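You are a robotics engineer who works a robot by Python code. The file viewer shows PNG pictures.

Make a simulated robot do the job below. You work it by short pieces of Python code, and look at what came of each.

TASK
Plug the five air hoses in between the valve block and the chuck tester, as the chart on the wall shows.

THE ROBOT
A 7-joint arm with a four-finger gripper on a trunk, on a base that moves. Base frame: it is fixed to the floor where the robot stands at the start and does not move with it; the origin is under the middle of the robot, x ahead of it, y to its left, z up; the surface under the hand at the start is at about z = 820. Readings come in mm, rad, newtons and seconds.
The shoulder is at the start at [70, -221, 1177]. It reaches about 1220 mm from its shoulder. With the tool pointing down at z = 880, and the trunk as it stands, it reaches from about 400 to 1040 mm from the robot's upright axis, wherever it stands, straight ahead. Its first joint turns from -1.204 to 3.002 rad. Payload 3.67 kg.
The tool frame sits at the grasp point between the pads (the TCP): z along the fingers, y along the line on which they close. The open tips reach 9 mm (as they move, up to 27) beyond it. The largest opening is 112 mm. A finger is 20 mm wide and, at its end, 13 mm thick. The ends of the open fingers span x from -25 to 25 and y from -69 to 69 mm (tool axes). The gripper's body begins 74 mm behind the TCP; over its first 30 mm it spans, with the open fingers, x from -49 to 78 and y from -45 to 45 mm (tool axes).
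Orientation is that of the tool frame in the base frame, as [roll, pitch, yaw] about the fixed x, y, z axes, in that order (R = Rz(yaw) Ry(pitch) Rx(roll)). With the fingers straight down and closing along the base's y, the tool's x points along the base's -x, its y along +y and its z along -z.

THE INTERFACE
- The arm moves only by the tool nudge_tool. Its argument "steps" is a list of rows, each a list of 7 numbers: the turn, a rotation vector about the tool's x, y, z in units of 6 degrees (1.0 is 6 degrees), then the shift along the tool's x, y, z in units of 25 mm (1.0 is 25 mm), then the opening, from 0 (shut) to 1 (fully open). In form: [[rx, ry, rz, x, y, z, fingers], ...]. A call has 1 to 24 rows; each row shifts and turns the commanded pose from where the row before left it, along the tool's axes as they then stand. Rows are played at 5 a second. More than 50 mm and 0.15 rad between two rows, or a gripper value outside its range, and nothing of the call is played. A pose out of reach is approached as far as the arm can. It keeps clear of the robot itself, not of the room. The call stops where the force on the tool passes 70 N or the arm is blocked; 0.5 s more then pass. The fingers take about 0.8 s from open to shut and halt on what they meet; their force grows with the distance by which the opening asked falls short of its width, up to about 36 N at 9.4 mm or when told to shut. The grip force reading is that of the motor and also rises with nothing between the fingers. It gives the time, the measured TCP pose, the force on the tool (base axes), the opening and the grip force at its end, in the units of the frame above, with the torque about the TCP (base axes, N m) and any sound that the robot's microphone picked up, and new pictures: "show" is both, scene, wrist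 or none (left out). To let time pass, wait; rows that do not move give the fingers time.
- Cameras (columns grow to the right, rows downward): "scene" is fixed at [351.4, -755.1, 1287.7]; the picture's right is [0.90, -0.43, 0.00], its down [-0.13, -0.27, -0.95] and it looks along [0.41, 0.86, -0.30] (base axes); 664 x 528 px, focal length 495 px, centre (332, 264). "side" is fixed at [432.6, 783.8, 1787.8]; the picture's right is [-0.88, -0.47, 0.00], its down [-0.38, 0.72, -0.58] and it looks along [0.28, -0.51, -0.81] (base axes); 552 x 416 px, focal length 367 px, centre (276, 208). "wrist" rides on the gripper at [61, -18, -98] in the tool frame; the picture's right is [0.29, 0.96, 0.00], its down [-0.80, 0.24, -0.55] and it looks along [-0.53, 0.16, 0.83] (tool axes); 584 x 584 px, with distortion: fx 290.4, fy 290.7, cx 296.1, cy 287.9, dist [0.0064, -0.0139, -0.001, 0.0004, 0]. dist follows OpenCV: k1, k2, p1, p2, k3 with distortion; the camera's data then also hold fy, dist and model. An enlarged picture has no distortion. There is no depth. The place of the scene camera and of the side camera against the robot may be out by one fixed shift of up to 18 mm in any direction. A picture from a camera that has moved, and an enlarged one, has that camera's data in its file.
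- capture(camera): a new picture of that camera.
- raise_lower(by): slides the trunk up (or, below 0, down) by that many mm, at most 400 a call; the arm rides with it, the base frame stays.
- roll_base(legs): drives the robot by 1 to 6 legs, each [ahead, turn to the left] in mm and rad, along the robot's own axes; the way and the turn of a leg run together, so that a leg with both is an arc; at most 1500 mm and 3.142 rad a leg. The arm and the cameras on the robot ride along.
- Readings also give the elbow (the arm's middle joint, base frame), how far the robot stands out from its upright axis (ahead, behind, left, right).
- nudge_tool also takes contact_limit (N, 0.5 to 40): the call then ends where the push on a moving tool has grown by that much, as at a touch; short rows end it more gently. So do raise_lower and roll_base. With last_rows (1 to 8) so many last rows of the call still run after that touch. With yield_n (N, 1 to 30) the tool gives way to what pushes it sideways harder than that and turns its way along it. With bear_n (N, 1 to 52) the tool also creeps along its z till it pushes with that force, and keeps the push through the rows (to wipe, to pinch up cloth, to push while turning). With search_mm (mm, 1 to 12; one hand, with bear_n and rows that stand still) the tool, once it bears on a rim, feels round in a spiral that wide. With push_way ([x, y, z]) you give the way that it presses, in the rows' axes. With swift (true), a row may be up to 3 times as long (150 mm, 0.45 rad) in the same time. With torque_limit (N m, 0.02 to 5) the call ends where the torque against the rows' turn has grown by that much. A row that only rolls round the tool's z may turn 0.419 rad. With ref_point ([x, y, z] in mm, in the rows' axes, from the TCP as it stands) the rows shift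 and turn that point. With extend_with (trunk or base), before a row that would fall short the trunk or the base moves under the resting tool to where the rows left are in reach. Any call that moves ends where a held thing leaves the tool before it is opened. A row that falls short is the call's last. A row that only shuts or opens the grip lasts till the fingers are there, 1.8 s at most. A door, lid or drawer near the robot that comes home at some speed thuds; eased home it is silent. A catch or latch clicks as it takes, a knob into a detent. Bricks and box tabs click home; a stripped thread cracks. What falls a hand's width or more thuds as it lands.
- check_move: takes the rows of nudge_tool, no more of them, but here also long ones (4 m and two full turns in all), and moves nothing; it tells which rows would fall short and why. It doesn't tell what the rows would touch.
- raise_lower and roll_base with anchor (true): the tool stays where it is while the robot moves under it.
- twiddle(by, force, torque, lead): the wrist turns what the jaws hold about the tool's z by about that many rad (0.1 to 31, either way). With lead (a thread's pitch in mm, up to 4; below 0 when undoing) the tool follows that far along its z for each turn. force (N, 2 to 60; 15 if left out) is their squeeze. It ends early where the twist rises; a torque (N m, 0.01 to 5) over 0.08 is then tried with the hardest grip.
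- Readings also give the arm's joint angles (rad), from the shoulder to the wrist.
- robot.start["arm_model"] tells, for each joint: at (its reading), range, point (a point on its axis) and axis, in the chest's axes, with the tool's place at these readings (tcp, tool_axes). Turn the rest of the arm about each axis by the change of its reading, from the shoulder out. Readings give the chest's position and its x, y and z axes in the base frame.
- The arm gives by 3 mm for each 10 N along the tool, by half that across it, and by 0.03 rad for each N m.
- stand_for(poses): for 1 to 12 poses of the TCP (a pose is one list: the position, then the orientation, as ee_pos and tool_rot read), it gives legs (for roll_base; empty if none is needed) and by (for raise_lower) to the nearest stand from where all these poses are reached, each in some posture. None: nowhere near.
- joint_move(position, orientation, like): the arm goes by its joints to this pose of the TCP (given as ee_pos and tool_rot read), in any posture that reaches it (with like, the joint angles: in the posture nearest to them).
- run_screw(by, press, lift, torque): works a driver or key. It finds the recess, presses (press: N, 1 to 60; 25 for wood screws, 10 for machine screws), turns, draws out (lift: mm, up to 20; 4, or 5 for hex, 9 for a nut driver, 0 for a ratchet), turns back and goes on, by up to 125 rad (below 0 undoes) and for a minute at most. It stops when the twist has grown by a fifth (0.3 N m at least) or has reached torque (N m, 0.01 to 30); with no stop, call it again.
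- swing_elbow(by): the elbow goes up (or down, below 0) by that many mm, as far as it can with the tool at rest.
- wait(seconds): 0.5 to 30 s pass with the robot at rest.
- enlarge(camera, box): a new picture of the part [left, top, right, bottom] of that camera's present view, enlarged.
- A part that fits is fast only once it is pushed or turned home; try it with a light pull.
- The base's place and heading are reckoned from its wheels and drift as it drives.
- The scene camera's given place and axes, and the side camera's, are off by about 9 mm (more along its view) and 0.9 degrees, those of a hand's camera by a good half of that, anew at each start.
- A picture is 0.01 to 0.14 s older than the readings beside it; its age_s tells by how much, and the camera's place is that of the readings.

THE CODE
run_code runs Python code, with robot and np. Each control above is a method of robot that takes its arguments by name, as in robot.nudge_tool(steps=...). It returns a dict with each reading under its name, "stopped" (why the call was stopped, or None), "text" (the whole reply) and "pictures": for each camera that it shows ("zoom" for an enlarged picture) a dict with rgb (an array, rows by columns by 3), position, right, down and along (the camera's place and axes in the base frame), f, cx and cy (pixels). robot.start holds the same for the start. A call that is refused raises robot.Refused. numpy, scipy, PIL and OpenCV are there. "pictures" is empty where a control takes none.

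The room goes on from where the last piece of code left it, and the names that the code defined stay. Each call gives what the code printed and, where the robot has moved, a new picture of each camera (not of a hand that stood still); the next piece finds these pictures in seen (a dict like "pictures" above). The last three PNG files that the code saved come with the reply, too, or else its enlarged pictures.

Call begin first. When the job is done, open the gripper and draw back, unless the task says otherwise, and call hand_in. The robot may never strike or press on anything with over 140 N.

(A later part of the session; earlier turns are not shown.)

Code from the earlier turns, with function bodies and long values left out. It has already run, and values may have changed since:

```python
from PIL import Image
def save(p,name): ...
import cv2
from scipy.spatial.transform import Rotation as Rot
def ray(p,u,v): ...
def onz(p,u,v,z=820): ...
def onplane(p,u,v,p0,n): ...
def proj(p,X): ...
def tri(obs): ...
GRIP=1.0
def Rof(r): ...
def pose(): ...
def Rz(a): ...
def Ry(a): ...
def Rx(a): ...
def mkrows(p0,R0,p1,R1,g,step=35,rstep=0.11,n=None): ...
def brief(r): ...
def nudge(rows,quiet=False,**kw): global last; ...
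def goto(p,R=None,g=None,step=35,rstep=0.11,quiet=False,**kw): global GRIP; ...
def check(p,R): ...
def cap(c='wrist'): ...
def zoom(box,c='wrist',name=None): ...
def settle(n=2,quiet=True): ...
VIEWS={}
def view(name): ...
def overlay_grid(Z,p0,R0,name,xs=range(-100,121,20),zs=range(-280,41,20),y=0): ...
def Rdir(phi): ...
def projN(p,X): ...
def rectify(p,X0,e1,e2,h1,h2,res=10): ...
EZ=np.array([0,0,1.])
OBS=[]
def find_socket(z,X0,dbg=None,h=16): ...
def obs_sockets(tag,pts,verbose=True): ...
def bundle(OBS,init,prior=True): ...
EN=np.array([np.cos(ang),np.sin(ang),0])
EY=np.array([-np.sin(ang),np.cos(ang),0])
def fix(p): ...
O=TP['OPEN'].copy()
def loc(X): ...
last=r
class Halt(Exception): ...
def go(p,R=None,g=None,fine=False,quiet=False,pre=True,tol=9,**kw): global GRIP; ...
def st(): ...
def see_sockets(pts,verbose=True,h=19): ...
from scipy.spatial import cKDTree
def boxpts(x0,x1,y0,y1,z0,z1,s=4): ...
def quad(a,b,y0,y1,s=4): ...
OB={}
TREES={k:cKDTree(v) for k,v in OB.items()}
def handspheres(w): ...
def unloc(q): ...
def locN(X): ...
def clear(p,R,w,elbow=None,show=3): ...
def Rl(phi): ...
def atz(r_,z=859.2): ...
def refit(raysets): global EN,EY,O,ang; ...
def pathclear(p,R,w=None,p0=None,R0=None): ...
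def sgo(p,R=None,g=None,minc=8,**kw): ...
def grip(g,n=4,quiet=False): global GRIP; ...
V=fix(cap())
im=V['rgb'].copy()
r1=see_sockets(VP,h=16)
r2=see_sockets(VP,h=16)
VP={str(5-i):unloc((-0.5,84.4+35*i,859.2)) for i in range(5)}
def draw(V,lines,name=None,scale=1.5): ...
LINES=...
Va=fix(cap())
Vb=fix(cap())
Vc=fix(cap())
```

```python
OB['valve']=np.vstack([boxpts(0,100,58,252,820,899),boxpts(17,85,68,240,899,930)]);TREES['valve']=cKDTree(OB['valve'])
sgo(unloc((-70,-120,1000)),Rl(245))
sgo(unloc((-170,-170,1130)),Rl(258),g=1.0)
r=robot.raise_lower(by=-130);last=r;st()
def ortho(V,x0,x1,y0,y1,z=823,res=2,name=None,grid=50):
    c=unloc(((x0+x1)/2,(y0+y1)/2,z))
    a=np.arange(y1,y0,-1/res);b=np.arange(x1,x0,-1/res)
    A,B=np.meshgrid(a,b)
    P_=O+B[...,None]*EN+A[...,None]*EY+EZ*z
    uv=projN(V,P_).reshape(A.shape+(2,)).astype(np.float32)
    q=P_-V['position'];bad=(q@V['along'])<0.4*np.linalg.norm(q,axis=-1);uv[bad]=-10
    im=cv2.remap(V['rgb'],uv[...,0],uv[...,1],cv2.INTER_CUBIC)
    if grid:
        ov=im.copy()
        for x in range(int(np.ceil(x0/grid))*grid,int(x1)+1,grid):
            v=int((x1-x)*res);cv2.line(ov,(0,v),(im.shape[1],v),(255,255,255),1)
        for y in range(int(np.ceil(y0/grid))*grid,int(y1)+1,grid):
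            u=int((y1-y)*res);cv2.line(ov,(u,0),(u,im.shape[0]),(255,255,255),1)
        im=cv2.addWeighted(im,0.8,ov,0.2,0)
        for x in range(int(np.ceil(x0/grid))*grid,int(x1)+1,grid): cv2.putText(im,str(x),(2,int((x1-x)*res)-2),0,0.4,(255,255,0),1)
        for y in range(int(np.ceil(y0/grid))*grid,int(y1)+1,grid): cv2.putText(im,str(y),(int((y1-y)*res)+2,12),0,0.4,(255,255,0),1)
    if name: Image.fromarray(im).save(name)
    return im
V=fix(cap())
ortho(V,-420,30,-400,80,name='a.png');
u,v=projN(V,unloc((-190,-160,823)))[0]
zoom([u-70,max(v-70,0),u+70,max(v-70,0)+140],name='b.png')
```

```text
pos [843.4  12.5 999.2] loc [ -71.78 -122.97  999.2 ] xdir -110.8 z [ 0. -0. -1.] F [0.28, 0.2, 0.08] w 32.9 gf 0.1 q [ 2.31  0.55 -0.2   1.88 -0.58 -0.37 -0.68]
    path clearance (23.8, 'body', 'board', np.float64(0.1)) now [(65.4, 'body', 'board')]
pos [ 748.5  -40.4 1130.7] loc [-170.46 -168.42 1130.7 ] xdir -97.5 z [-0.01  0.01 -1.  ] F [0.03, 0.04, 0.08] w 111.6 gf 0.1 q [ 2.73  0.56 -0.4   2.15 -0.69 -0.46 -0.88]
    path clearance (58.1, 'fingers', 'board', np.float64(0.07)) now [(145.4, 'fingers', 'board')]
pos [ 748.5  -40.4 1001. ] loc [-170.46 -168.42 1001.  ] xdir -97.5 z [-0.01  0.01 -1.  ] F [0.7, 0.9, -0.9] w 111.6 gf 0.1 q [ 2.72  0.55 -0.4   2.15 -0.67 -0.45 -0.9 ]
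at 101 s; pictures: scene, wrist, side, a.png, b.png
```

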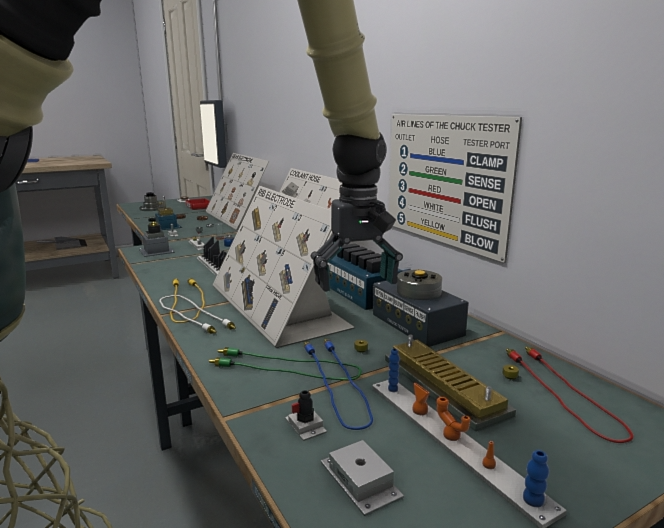

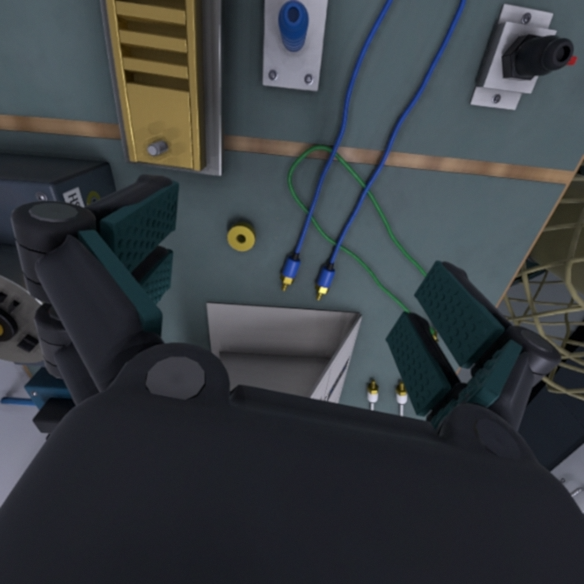

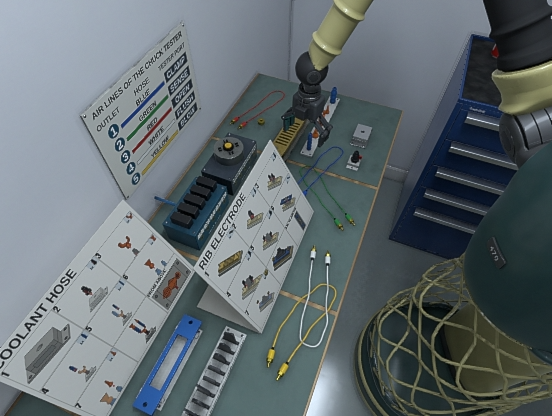

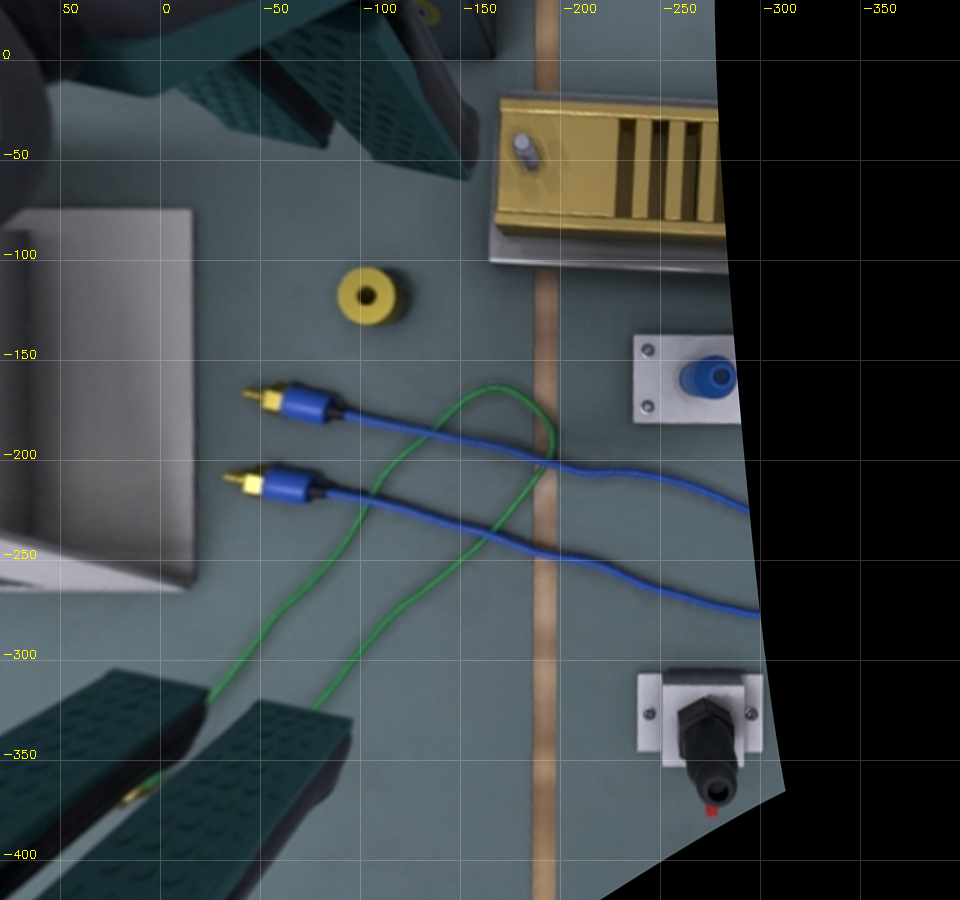

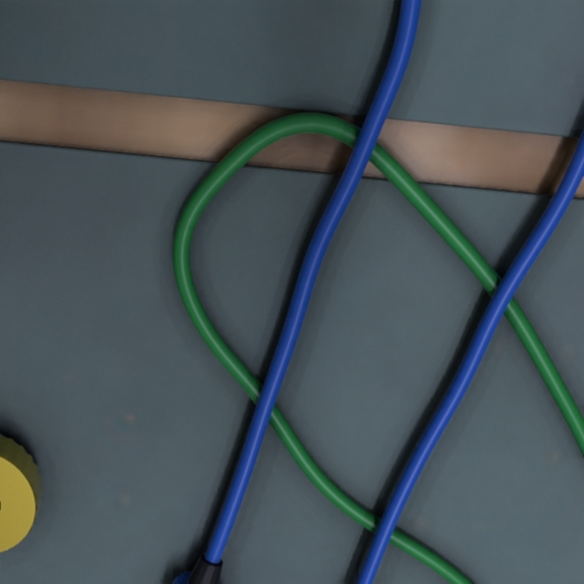

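```python
OB['elec']=np.vstack([boxpts(-101,-16,-480,-165,820,826),boxpts(-84,-20,-470,-168,826,848),boxpts(-53,-45,-190,-182,848,872)]);TREES['elec']=cKDTree(OB['elec'])
OB['nut']=boxpts(-132,-104,-117,-89,820,836);TREES['nut']=cKDTree(OB['nut'])
OB['rack']=np.vstack([boxpts(-168,-150,-285,-265,820,895),boxpts(-355,-310,-295,-250,820,895),boxpts(-215,-150,-560,-300,820,890)]);TREES['rack']=cKDTree(OB['rack'])
def plugview(q,z=828.5,half=40,name='a.png',res=8):
    V=fix(cap());u,v=projN(V,unloc((q[0],q[1],z)))[0]
    dist=np.linalg.norm(unloc((q[0],q[1],z))-V['position'])
    hw=int(max(49,min(200,1.5*half*290/dist)))
    u=min(max(u,hw),584-hw);v=min(max(v,hw),584-hw)
    Z=fix(zoom([u-hw,v-hw,u+hw,v+hw]))
    q=np.round(np.array(q[:2])/5)*5
    ortho(Z,q[0]-half,q[0]+half,q[1]-half,q[1]+half,z=z,res=res,name=name,grid=10)
    return Z
sgo(unloc((-176,-60,900)),Rl(258.7),g=0.6,minc=4)
Z=plugview((-172,-67));
```

```text
Traceback (most recent call last):
  File "code26", line 14, in <module>
    sgo(unloc((-176,-60,900)),Rl(258.7),g=0.6,minc=4)
    ~~~^^^^^^^^^^^^^^^^^^^^^^^^^^^^^^^^^^^^^^^^^^^^^^
  File "code22", line 13, in sgo
    if c[0]<minc: raise Halt('clearance %s'%(c,))
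                  ^^^^^^^^^^^^^^^^^^^^^^^^^^^^^^^
Halt: clearance (-3.7, 'body', 'board', np.float64(1.0))
at 101 s; pictures: none, as the robot has not moved
```

```python
sgo(unloc((-176,-92,900)),Rl(258.7),g=0.6,minc=4)
Z=plugview((-172,-67));
```

```text
pos [740.4  37.1 895.2] loc [-172.59  -90.53  895.2 ] xdir -96.9 z [-0.  0. -1.] F [0.01, -0.15, 0.28] w 67.7 gf 0.0 q [ 2.4   0.44 -0.25  2.13 -0.65 -0.22 -0.76]
    path clearance (25.3, 'body', 'board', np.float64(1.0)) now [(23.0, 'body', 'board')]
at 104 s; pictures: scene, wrist, side, a.png
```

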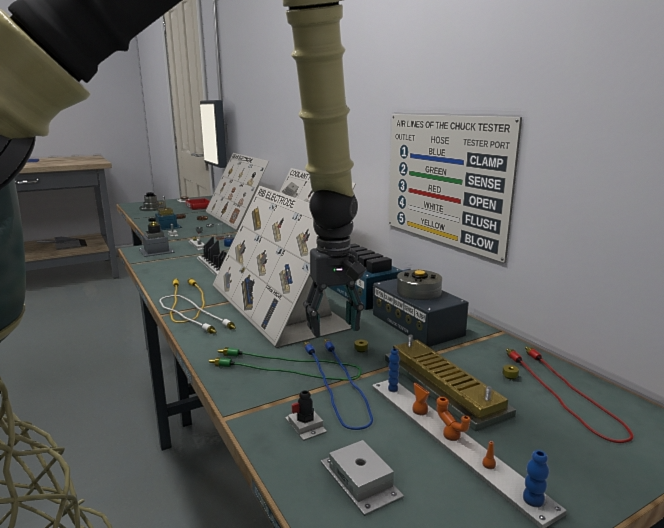

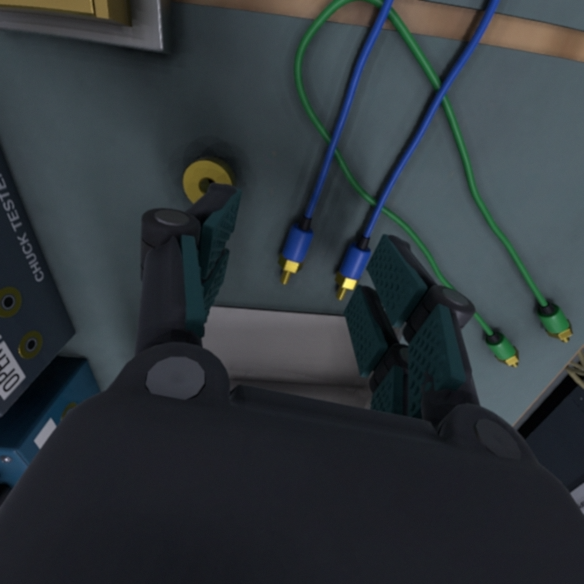

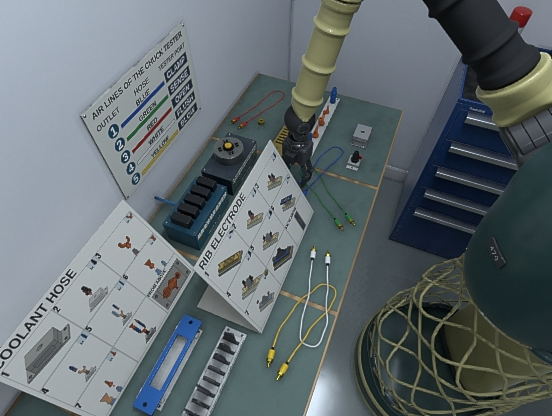

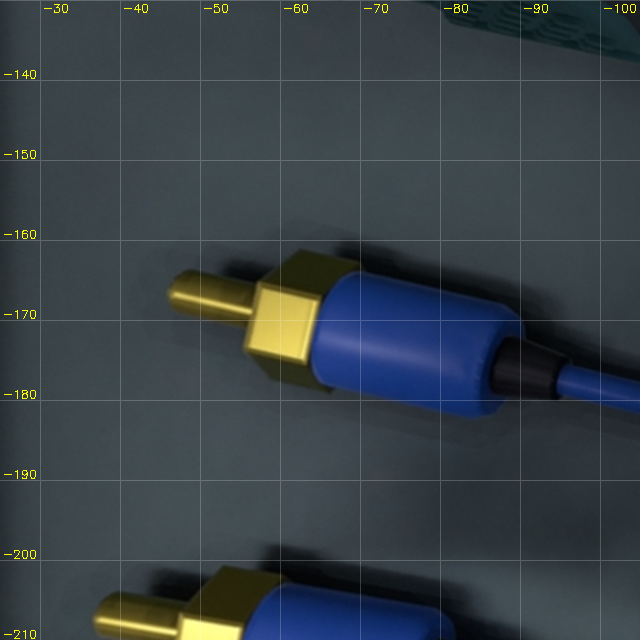

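```python
def dirv(phi): return np.array([np.cos(np.radians(phi)),np.sin(np.radians(phi)),0])
tip=np.array([-166.5,-45.6,827.6]);phi=77.3
q=tip-47.5*dirv(phi)
grip(0.23)
sgo(unloc((q[0],q[1],870)),Rl(phi+180),fine=True,minc=4)
save(zoom([220,170,400,350]),'a.png')
def down(dz,lim=3,step=2.0):
    p0,R0=pose()
    return nudge(mkrows(p0,R0,p0-EZ*dz,R0,GRIP,step=step),contact_limit=lim)
```

```text
pos [740.6  38.5 895.1] loc [-172.28  -89.15  895.1 ] xdir -96.9 z [ 0.01  0.   -1.  ] F [0.08, -0.03, 0.11] w 25.1 gf 0.0 q [ 2.4   0.43 -0.26  2.14 -0.65 -0.21 -0.75]
pos [733.8  35.1 872. ] loc [-179.32  -92.02  872.  ] xdir -98.4 z [ 0.  0. -1.] F [-0.13, -0.13, -0.4] w 25.1 gf 0.1 q [ 2.34  0.42 -0.26  2.13 -0.64 -0.16 -0.73]
    path clearance (20.9, 'fingers', 'nut', np.float64(1.0)) now [(23.8, 'body', 'board')]
at 109 s; pictures: scene, wrist, side, a.png
```

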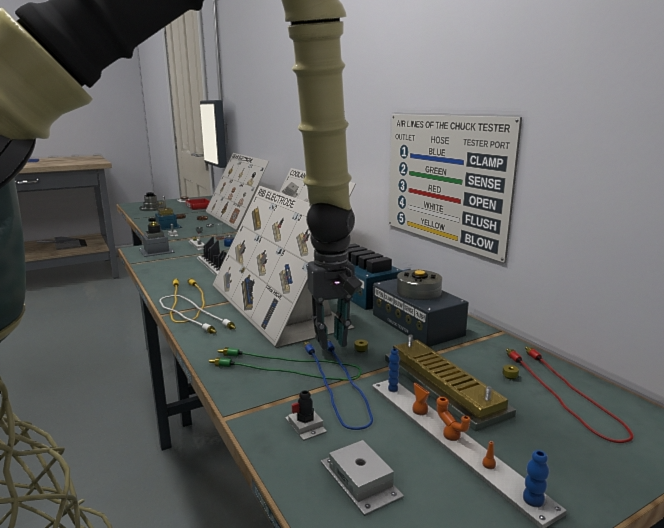

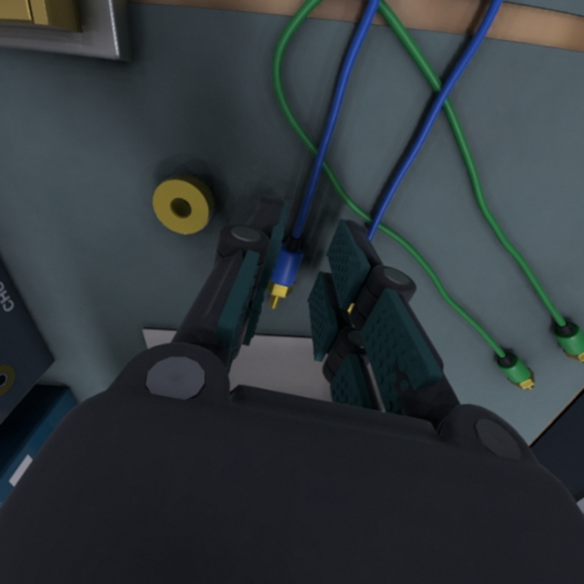

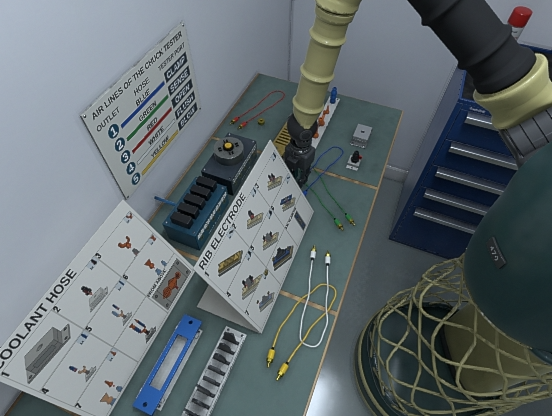

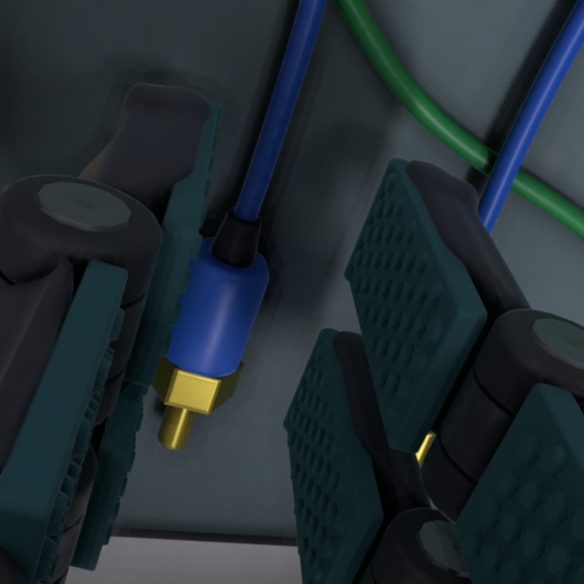

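```python
def wait(s=0.5):
    global last
    last=robot.wait(seconds=s);return last
for k in range(3):
    wait(0.7);print('wait',loc(pose()[0]),last['chest position'])
def step(dl,n=0,**kw):
    p0,R0=pose();d=EN*dl[0]+EY*dl[1]+EZ*dl[2]
    return nudge(mkrows(p0,R0,p0+d,R0,GRIP)+[[0,0,0,0,0,0,GRIP]]*n,quiet=True,**kw)
for dl in [(1,0,0),(1,0,0),(1,0,0),(-1,0,0),(-1,0,0),(0,0,2),(0,0,-2),(0,1,0),(0,-1,0)]:
    a=loc(pose()[0]);step(dl);b=loc(pose()[0]);wait(0.6);c=loc(pose()[0]);wait(0.6);d=loc(pose()[0]);print(dl,b-a,c-a,d-a)
```

```text
wait [-179.32  -92.02  872.  ] [39.5, 146.3, 1259.7]
wait [-179.32  -92.02  872.  ] [39.5, 146.3, 1259.7]
wait [-179.32  -92.02  872.  ] [39.5, 146.3, 1259.7]
(1, 0, 0) [ 1.64 -0.83  0.9 ] [ 1.54 -0.82  0.9 ] [ 1.54 -0.82  0.9 ]
(1, 0, 0) [-0.31 -0.18 -0.7 ] [-0.32 -0.28 -0.8 ] [-0.32 -0.28 -0.7 ]
(1, 0, 0) [ 1.36 -1.91 -1.  ] [ 1.46 -1.82 -0.9 ] [ 1.46 -1.82 -0.8 ]
(-1, 0, 0) [-2.16  0.67  0.7 ] [-1.85  0.74  0.6 ] [-1.95  0.75  0.6 ]
(-1, 0, 0) [-0.49  0.14  0.6 ] [-0.59  0.15  0.6 ] [-0.59  0.15  0.6 ]
(0, 0, 2) [0.93 0.33 1.5 ] [0.82 0.24 1.3 ] [0.82 0.24 1.2 ]
(0, 0, -2) [-1.19 -1.11 -1.6 ] [-1.08 -1.02 -1.4 ] [-1.08 -1.02 -1.4 ]
(0, 1, 0) [0.75 3.25 0.  ] [0.74 3.15 0.  ] [0.74 3.15 0.  ]
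(0, -1, 0) [0. 0. 0.] [-0.12 -0.29  0.3 ] [-0.12 -0.29  0.3 ]
at 126 s; pictures: scene, wrist, side
```

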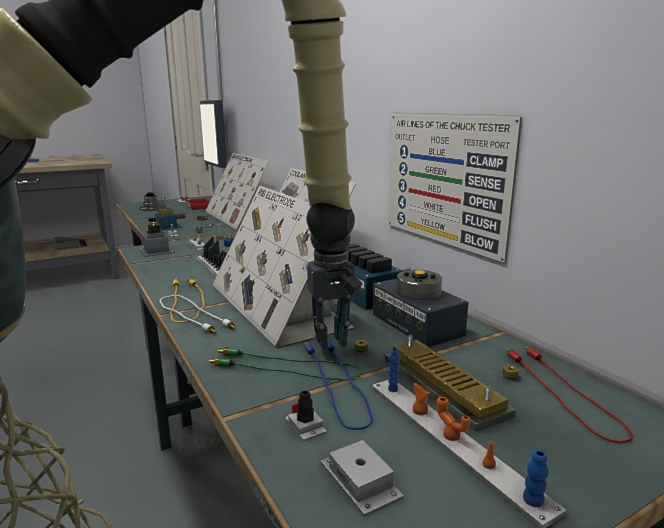

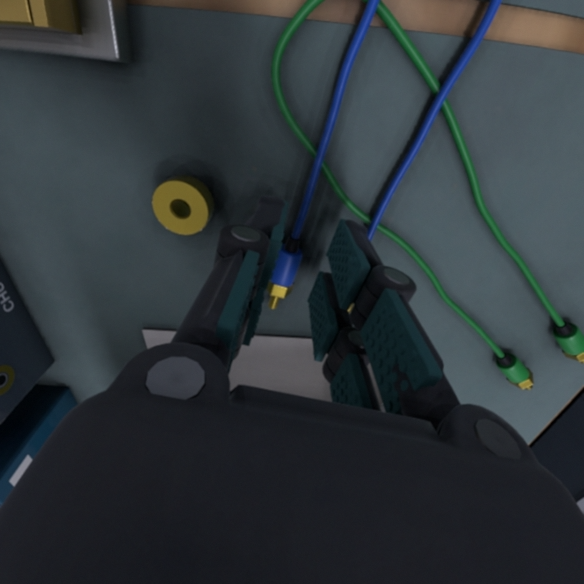

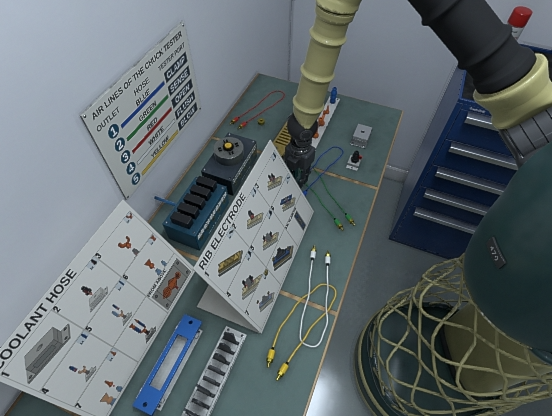

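```python
box=[250,230,348,328]
Z0=fix(zoom(box))
def reg(Z0,Z1,c,half=14,z=827.6):
    res=10
    Z1=dict(Z0,rgb=Z1['rgb'])
    a=rectify(Z0,unloc((c[0],c[1],z)),EN,EY,8,half,res).astype(np.float32)
    b=rectify(Z1,unloc((c[0],c[1],z)),EN,EY,16,half+8,res).astype(np.float32)
    m=cv2.matchTemplate(b,a,cv2.TM_CCOEFF_NORMED);j,i=np.unravel_index(m.argmax(),m.shape)
    return -np.array([i/res-8,j/res-8]),m.max()
a0=loc(pose()[0]);cmd=np.zeros(3)
for dl in [(1,0,0),(1,0,0),(1,0,0),(1,0,0),(-1,0,0),(-1,0,0),(0,1,0),(0,1,0),(0,-1,0),(0,-1,0),(0,-1,0)]:
    step(dl,2);cmd+=dl;Z1=zoom(box);d,s=reg(Z0,Z1,(-169,-55))
    print('cmd',cmd,'read',loc(pose()[0])-a0,'seen',d,round(float(s),2),last['tool_rot'])
save(Z1,'a.png')
```

```text
cmd [1. 0. 0.] read [ 1.47 -0.41 -1.  ] seen [1.2 0.5] 0.99 [-3.141, 0.001, -1.718]
cmd [2. 0. 0.] read [ 3.28 -0.35 -0.1 ] seen [2.8 0.2] 0.98 [-3.141, 0.001, -1.718]
cmd [3. 0. 0.] read [ 2.1  -0.06 -0.1 ] seen [3.5 1.2] 0.98 [-3.141, 0.001, -1.718]
cmd [4. 0. 0.] read [ 5.1 -1.5 -0.1] seen [4.8 0.6] 0.97 [-3.141, 0.001, -1.718]
cmd [3. 0. 0.] read [ 3.59 -0.28  1.3 ] seen [3.7 1.3] 0.98 [-3.139, 0.001, -1.718]
cmd [2. 0. 0.] read [ 3.11 -0.04  0.8 ] seen [3.2 1.1] 0.98 [-3.141, 0.001, -1.718]
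cmd [2. 1. 0.] read [ 2.35 -0.68 -1.  ] seen [2.6 1. ] 0.98 [-3.141, 0.001, -1.718]
cmd [2. 2. 0.] read [ 2.29  1.13 -1.1 ] seen [3.1 2.6] 0.98 [-3.141, 0.001, -1.718]
cmd [2. 1. 0.] read [ 2.3   1.23 -1.1 ] seen [3.1 2.6] 0.98 [-3.141, 0.001, -1.718]
cmd [2. 0. 0.] read [ 2.56 -0.6  -0.4 ] seen [2.9 0.4] 0.98 [-3.141, 0.001, -1.718]
cmd [ 2. -1.  0.] read [ 2.78 -0.41 -1.1 ] seen [ 2.6 -0.5] 0.98 [-3.141, 0.001, -1.718]
at 133 s; pictures: scene, wrist, side, a.png
```

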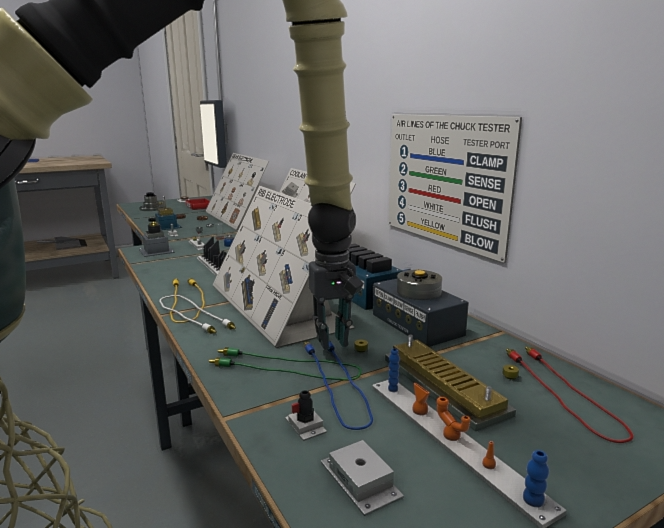

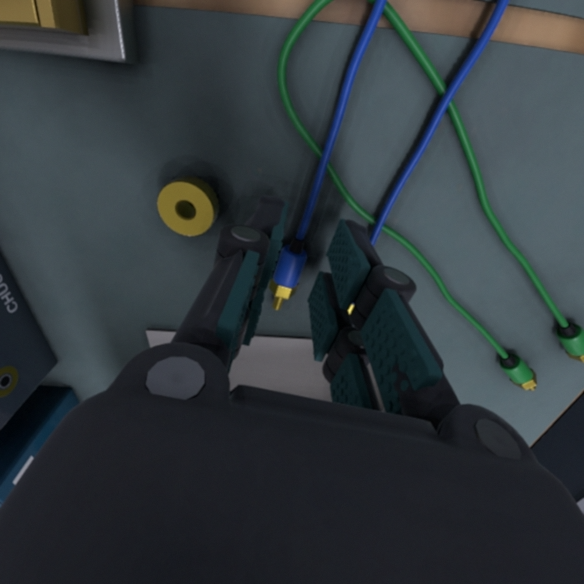

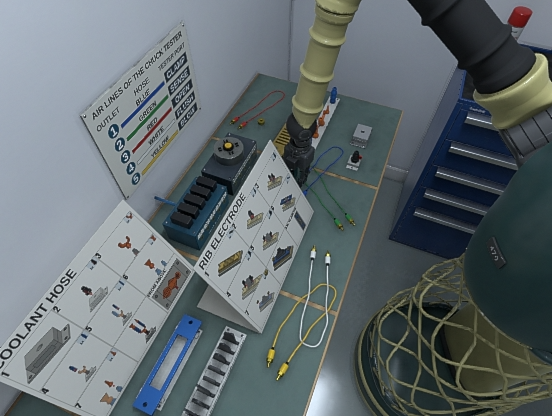

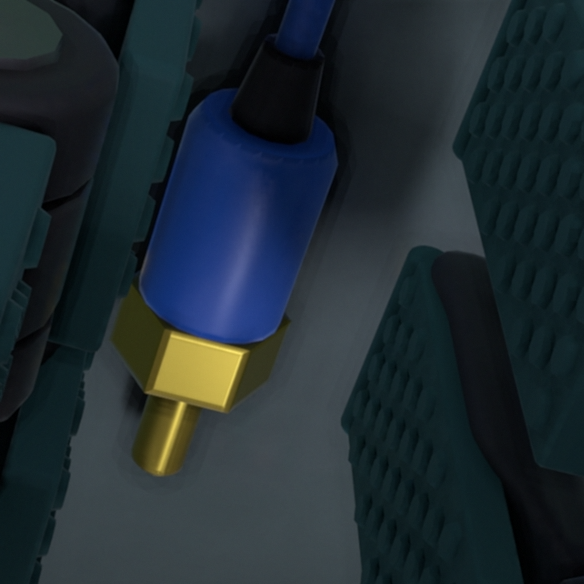

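```python
step((0,0,-15),2);st()
r=down(14,lim=3,step=1.0);st()
save(zoom([220,170,400,350]),'a.png')
```

```text
pos [738.4  35.6 856.1] loc [-174.7   -91.87  856.1 ] xdir -98.4 z [ 0.  0. -1.] F [-0.51, 0.05, -0.37] w 25.1 gf 0.1 q [ 2.31  0.42 -0.25  2.12 -0.64 -0.14 -0.73]
t 137.2 pos [736.0, 34.4, 848.0] rot [-3.141, -0.001, -1.717] F [1.6, 0.0, 2.2] T [-0.06, 0.02, 0.06] w 24.7 gf 0.2 STOP: stopped in row 11: the force on the tool changed by as much as was asked; the commanded pose now lies on the row's line, as far along as the tool got
   > joints allow a turn about the tool's z of: [5.585, -2.793]
   > stopped in row 11: the force on the tool changed by as much as was asked; the commanded pose now lies on the row's line, as far along as the tool got
pos [736.   34.4 848. ] loc [-177.18  -92.88  848.  ] xdir -98.4 z [ 0. -0. -1.] F [1.6, 0.0, 2.2] w 24.7 gf 0.2 q [ 2.29  0.42 -0.25  2.11 -0.64 -0.13 -0.73]
at 137 s; pictures: scene, wrist, side, a.png
```

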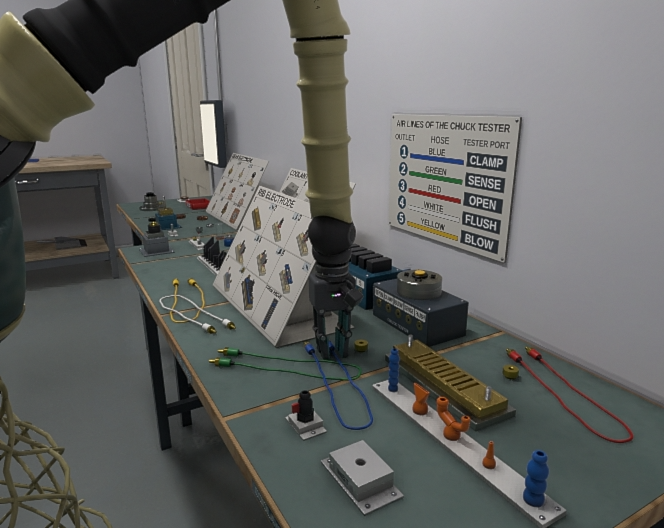

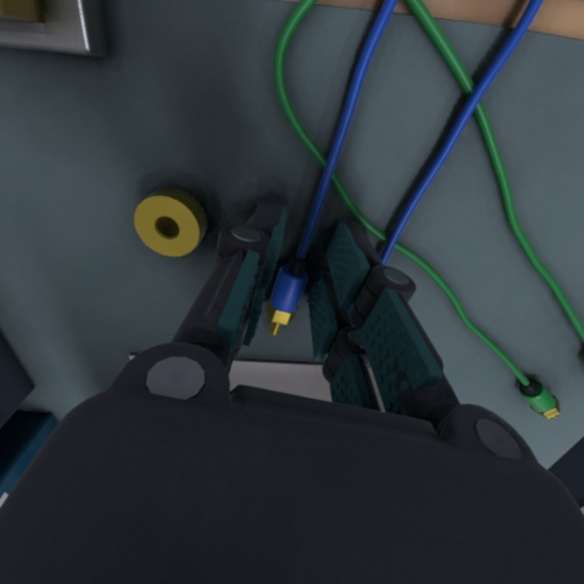

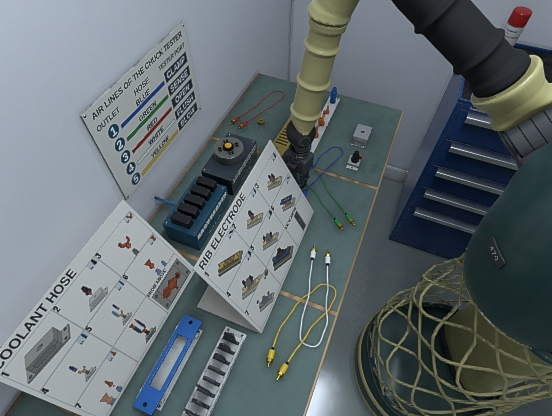

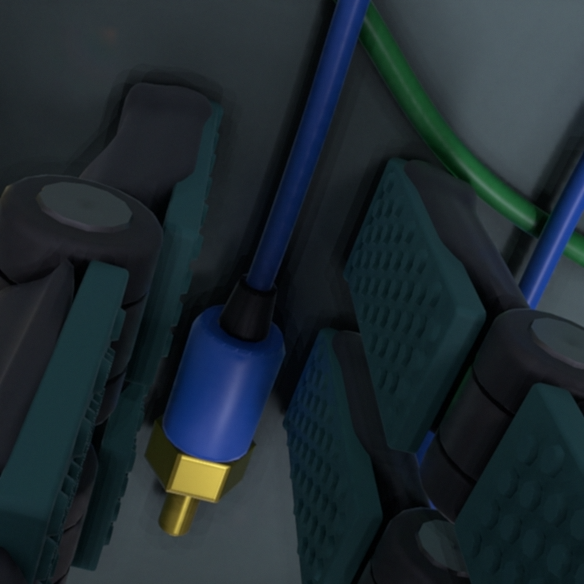

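```python
step((0,0,1.5),2);st()
grip(0.04,5)
def toolcam(Z):
    # picture with its camera expressed in the tool frame
    p0,R0=pose();q=dict(Z);q['position']=R0.T@(Z['position']-p0)
    for k in('right','down','along'): q[k]=R0.T@Z[k]
    return q
def toolortho(Zt,zt,x0=-62,x1=12,h=20,res=10,name=None,marks=()):
    a=np.arange(x1,x0,-1/res);b=np.arange(-h,h,1/res)
    B,A=np.meshgrid(b,a)
    P_=np.stack([A,B,np.full_like(A,zt)],-1)
    uv=projN(Zt,P_).reshape(A.shape+(2,)).astype(np.float32)
    im=cv2.remap(Zt['rgb'],uv[...,0],uv[...,1],cv2.INTER_CUBIC)
    im=(255*(im/255.)**0.7).astype(np.uint8)
    ov=im.copy()
    for x in range(int(np.ceil(x0/5))*5,int(x1)+1,5):
        v=int((x1-x)*res);cv2.line(ov,(0,v),(im.shape[1],v),(255,255,255),1)
    for y in range(-int(h//5)*5,int(h)+1,5):
        u=int((y+h)*res);cv2.line(ov,(u,0),(u,im.shape[0]),(255,0,0) if y==0 else (255,255,255),1)
    im=cv2.addWeighted(im,0.75,ov,0.25,0)
    for x in range(int(np.ceil(x0/5))*5,int(x1)+1,5): cv2.putText(im,str(x),(2,int((x1-x)*res)-2),0,0.4,(255,255,0),1)
    for y in range(-int(h//5)*5,int(h)+1,5): cv2.putText(im,str(y),(int((y+h)*res)+2,12),0,0.4,(255,255,0),1)
    if name: Image.fromarray(im).save(name)
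    return im
PB=[225,235,345,355]
Zg=toolcam(fix(zoom(PB)));print(Zg['position'])
i1=toolortho(Zg,21.5)
step((0,0,25),2);st()
Zg2=toolcam(fix(zoom(PB)));i2=toolortho(Zg2,21.5)
Image.fromarray(np.hstack([i1,i2])).save('a.png')
```

```text
pos [735.8  31.1 849. ] loc [-177.63  -96.16  849.  ] xdir -98.4 z [-0. -0. -1.] F [0.27, 0.11, 0.64] w 25.2 gf 0.1 q [ 2.29  0.43 -0.25  2.11 -0.64 -0.13 -0.73]
pos [735.8  31.  849.3] loc [-177.64  -96.26  849.3 ] xdir -98.4 z [-0. -0. -1.] F [-0.1, 0.31, 0.15] w 17.7 gf 36.0 q [ 2.29  0.43 -0.25  2.11 -0.64 -0.13 -0.73]
[  61.65  -17.48 -101.91]
pos [736.5  32.4 872.9] loc [-176.84  -94.92  872.9 ] xdir -98.4 z [-0. -0. -1.] F [-0.28, -0.08, -0.12] w 17.7 gf 35.7 q [ 2.35  0.43 -0.26  2.13 -0.64 -0.17 -0.74]
at 141 s; pictures: scene, wrist, side, a.png
```

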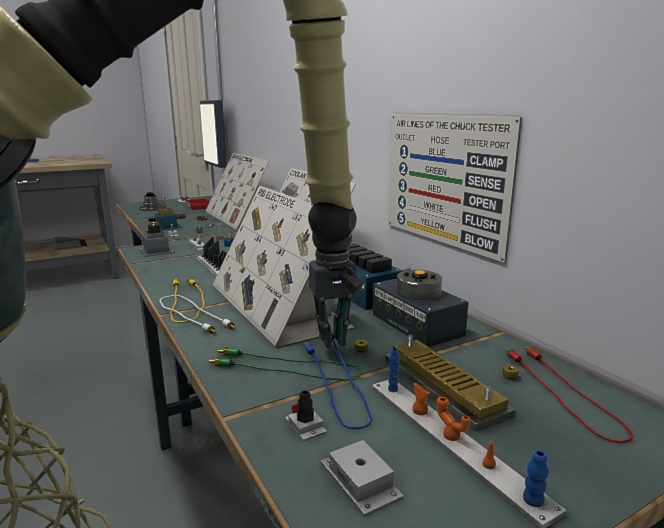

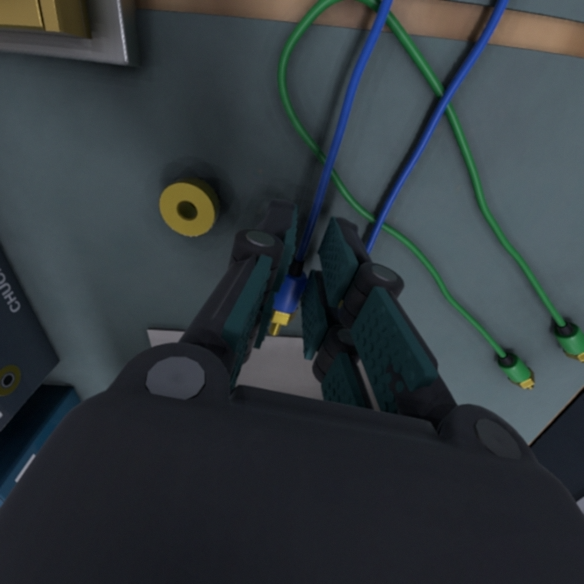

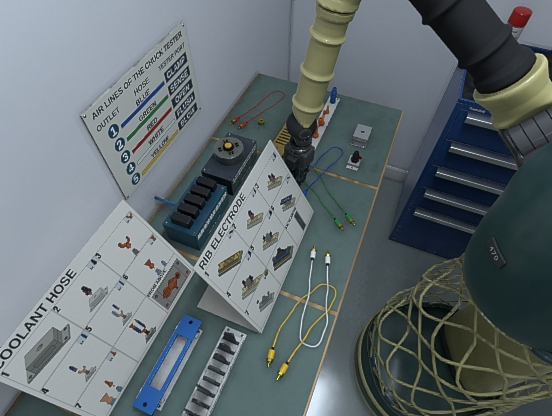

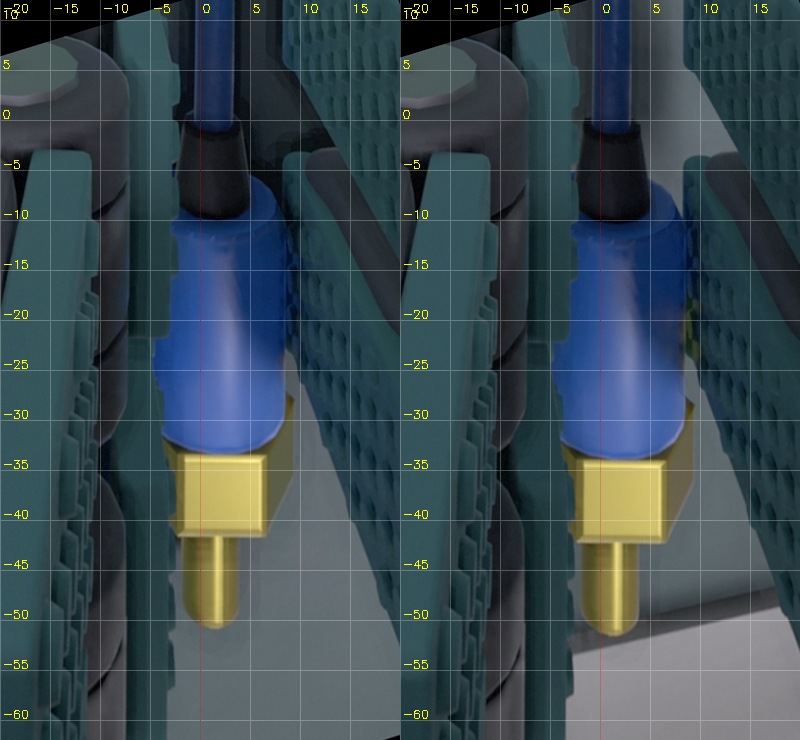

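```python
sgo(unloc((-172,-92,970)),step=15)
Zg3=toolcam(fix(zoom(PB)));i3=toolortho(Zg3,21.5)
Image.fromarray(np.hstack([i2,i3])).save('a.png')
zoom([260,260,420,440],'scene','b.png');
```

```text
pos [741.   36.1 971.8] loc [-172.06  -91.57  971.8 ] xdir -98.4 z [-0. -0. -1.] F [-0.06, -0.01, -0.09] w 17.7 gf 35.7 q [ 2.57  0.44 -0.27  2.17 -0.62 -0.35 -0.77]
    path clearance (26.2, 'body', 'board', np.float64(0.11)) now [(31.8, 'body', 'board')]
at 143 s; pictures: scene, wrist, side, a.png, b.png
```

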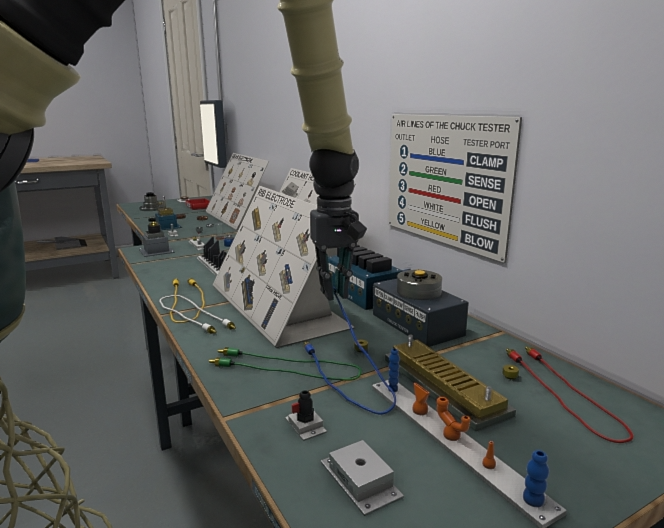

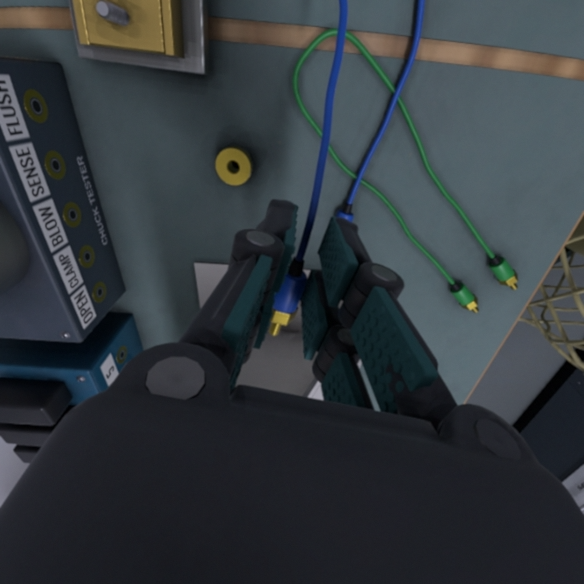

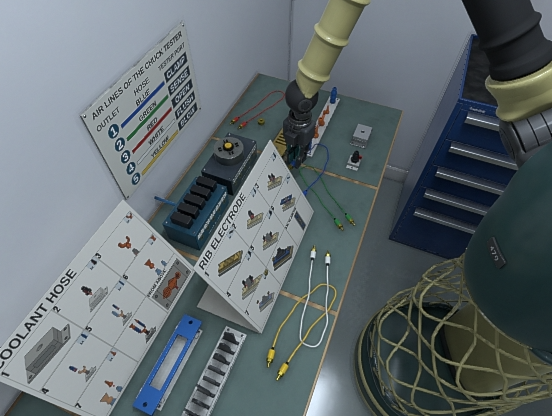

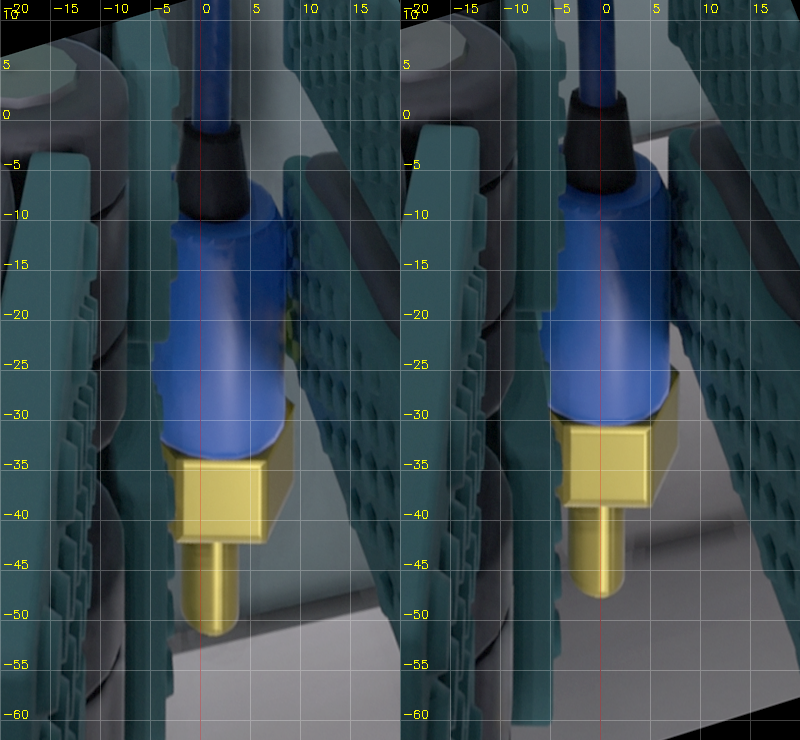

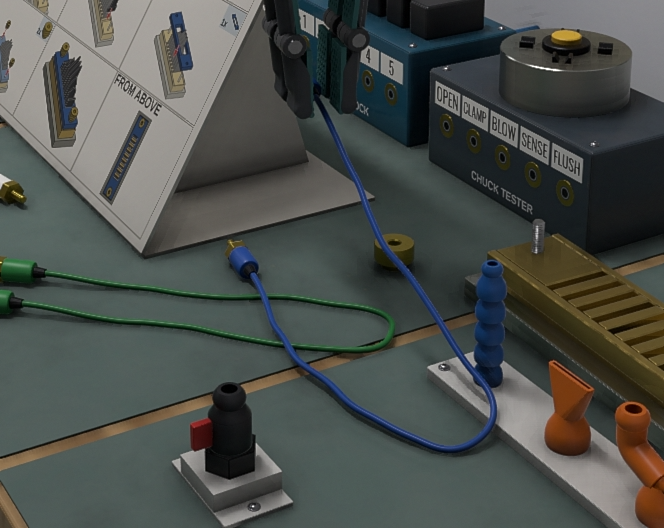

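```python
p0=np.array(robot.start['ee_pos']);R0=Rof(robot.start)
Wf=fix(robot.start['pictures']['wrist'])
CT=dict(position=R0.T@(Wf['position']-p0),right=R0.T@Wf['right'],down=R0.T@Wf['down'],along=R0.T@Wf['along']);print(CT)
def toolcam(Z):
    q=dict(Z);q.update(CT);return q
sgo(unloc((-140,-70,970)),Rl(215),step=12,rstep=0.06)
zoom([260,260,420,440],'scene','a.png');
sgo(unloc((-100,-50,950)),Rl(190),step=12,rstep=0.06)
zoom([260,260,420,440],'scene','b.png');
```

```text
{'position': array([  63.41,  -15.58, -100.7 ]), 'right': array([0.29, 0.96, 0.01]), 'down': array([-0.8 ,  0.25, -0.55]), 'along': array([-0.53,  0.15,  0.84])}
Traceback (most recent call last):
  File "code34", line 7, in <module>
    sgo(unloc((-140,-70,970)),Rl(215),step=12,rstep=0.06)
    ~~~^^^^^^^^^^^^^^^^^^^^^^^^^^^^^^^^^^^^^^^^^^^^^^^^^^
  File "code22", line 13, in sgo
    if c[0]<minc: raise Halt('clearance %s'%(c,))
                  ^^^^^^^^^^^^^^^^^^^^^^^^^^^^^^^
Halt: clearance (2.6, 'body', 'board', np.float64(1.0))
at 143 s; pictures: none, as the robot has not moved
```

```python
seen_tags=set();LL=[]
for o in OBS:
    if o['tag'] in seen_tags: continue
    seen_tags.add(o['tag']);p0,R0=o['pose'];LL.append(np.r_[R0.T@(o['o']-p0),(R0.T@o['Rc']).T.ravel()]);print(o['tag'],LL[-1][:3],np.round(LL[-1][9:]*1000))
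LL=np.array(LL);m=LL.mean(0);print(m[:3])
U,_,Vt=np.linalg.svd(m[3:].reshape(3,3));Rm=U@Vt
nom=dict(position=np.array([61.,-18,-98]),right=Rm[0],down=Rm[1],along=Rm[2])
f_=fix(nom);CT={k:f_[k] for k in('position','right','down','along')};print(CT)
sgo(unloc((-135,-92,970)),Rl(215),step=12,rstep=0.06)
zoom([260,260,420,440],'scene','a.png');
sgo(unloc((-90,-70,950)),Rl(190),step=12,rstep=0.06)
zoom([260,260,420,440],'scene','b.png');
```

```text
v6 [ 61.41 -18.86 -96.96] [-530.  159.  833.]
v7 [ 61.73 -17.29 -96.4 ] [-532.  161.  832.]
v8 [ 59.49 -19.87 -96.57] [-530.  158.  833.]
v9 [ 60.19 -17.45 -96.81] [-529.  159.  834.]
v10 [ 63.32 -17.43 -98.6 ] [-531.  160.  832.]
v11 [ 61.77 -16.36 -95.94] [-532.  159.  831.]
v12 [ 59.46 -17.13 -95.53] [-529.  160.  833.]
[ 61.06 -17.77 -96.69]
{'position': array([  63.41,  -17.78, -102.87]), 'right': array([0.29, 0.96, 0.01]), 'down': array([-0.8 ,  0.25, -0.55]), 'along': array([-0.53,  0.15,  0.84])}
pos [779.1  40.5 971. ] loc [-133.74  -90.11  971.  ] xdir -140.7 z [ 0.  0. -1.] F [0.26, 0.01, -0.1] w 17.7 gf 35.9 q [ 2.51  0.36 -0.3   2.08 -0.28 -0.37 -0.35]
    path clearance (23.5, 'body', 'board', np.float64(0.5)) now [(22.6, 'body', 'board')]
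pos [821.8  63.1 949.1] loc [-89.43 -70.86 949.1 ] xdir -165.2 z [ 0. -0. -1.] F [0.05, 0.04, -0.09] w 17.7 gf 35.8 q [ 2.4   0.3  -0.29  1.96 -0.06 -0.39 -0.08]
    path clearance (12.4, 'body', 'board', np.float64(1.0)) now [(12.5, 'body', 'board')]
at 149 s; pictures: scene, wrist, side, a.png, b.png
```

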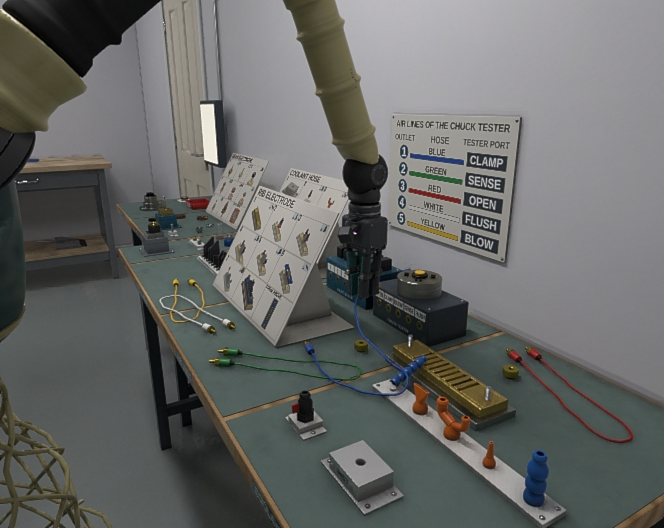

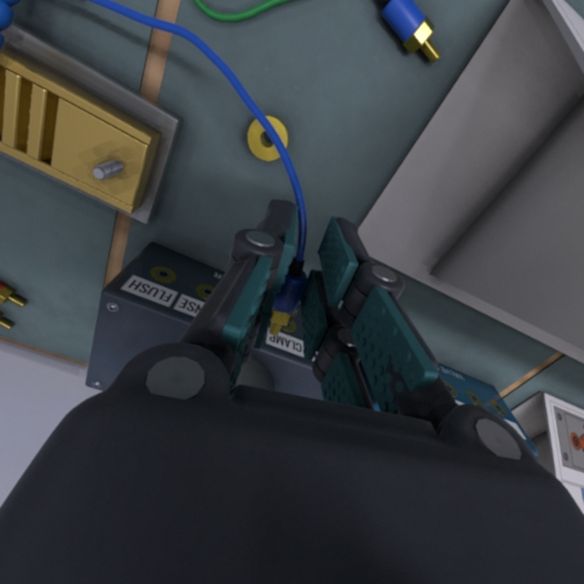

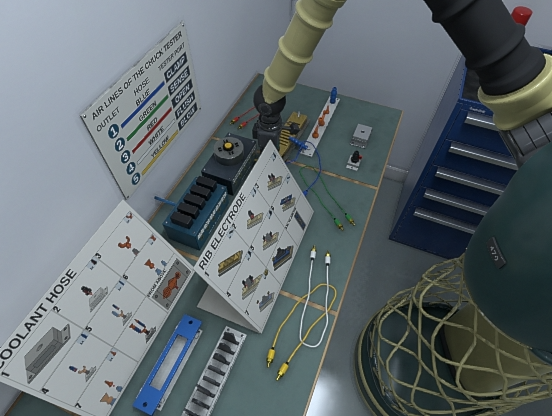

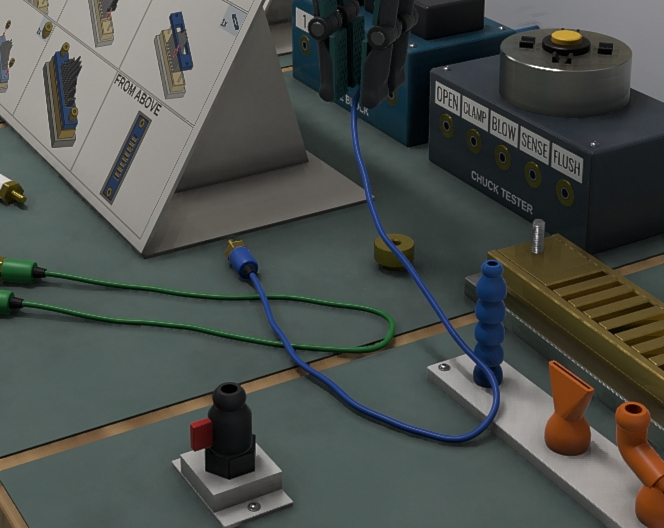

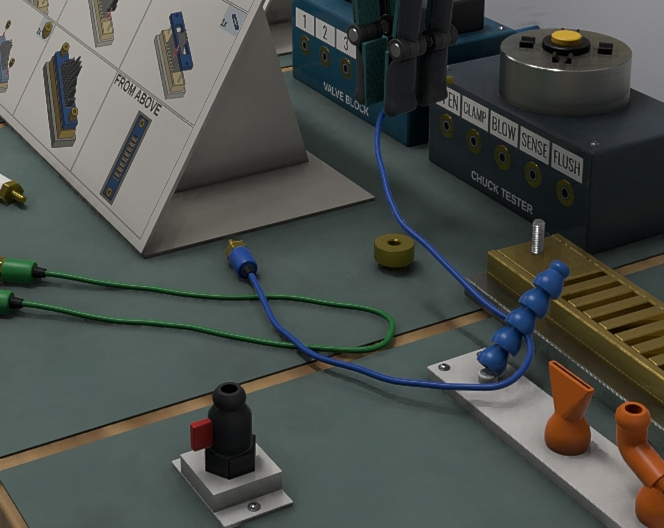

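```python
wait(1.0)
ZS1=zoom([365,335,445,410],'scene','a.png')
ZD1=zoom([275,115,345,175],'side','b.png')
Image.fromarray(np.hstack([cv2.resize(robot.start['pictures']['scene']['rgb'][335:410,365:445],None,fx=6,fy=6,interpolation=cv2.INTER_CUBIC),cv2.resize(VIEWS['v5']['rgb'][150:300,0:160],None,fx=3,fy=3,interpolation=cv2.INTER_CUBIC)])).save('c.png')
```

```text
at 150 s; pictures: scene, wrist, side, a.png, b.png, c.png
```

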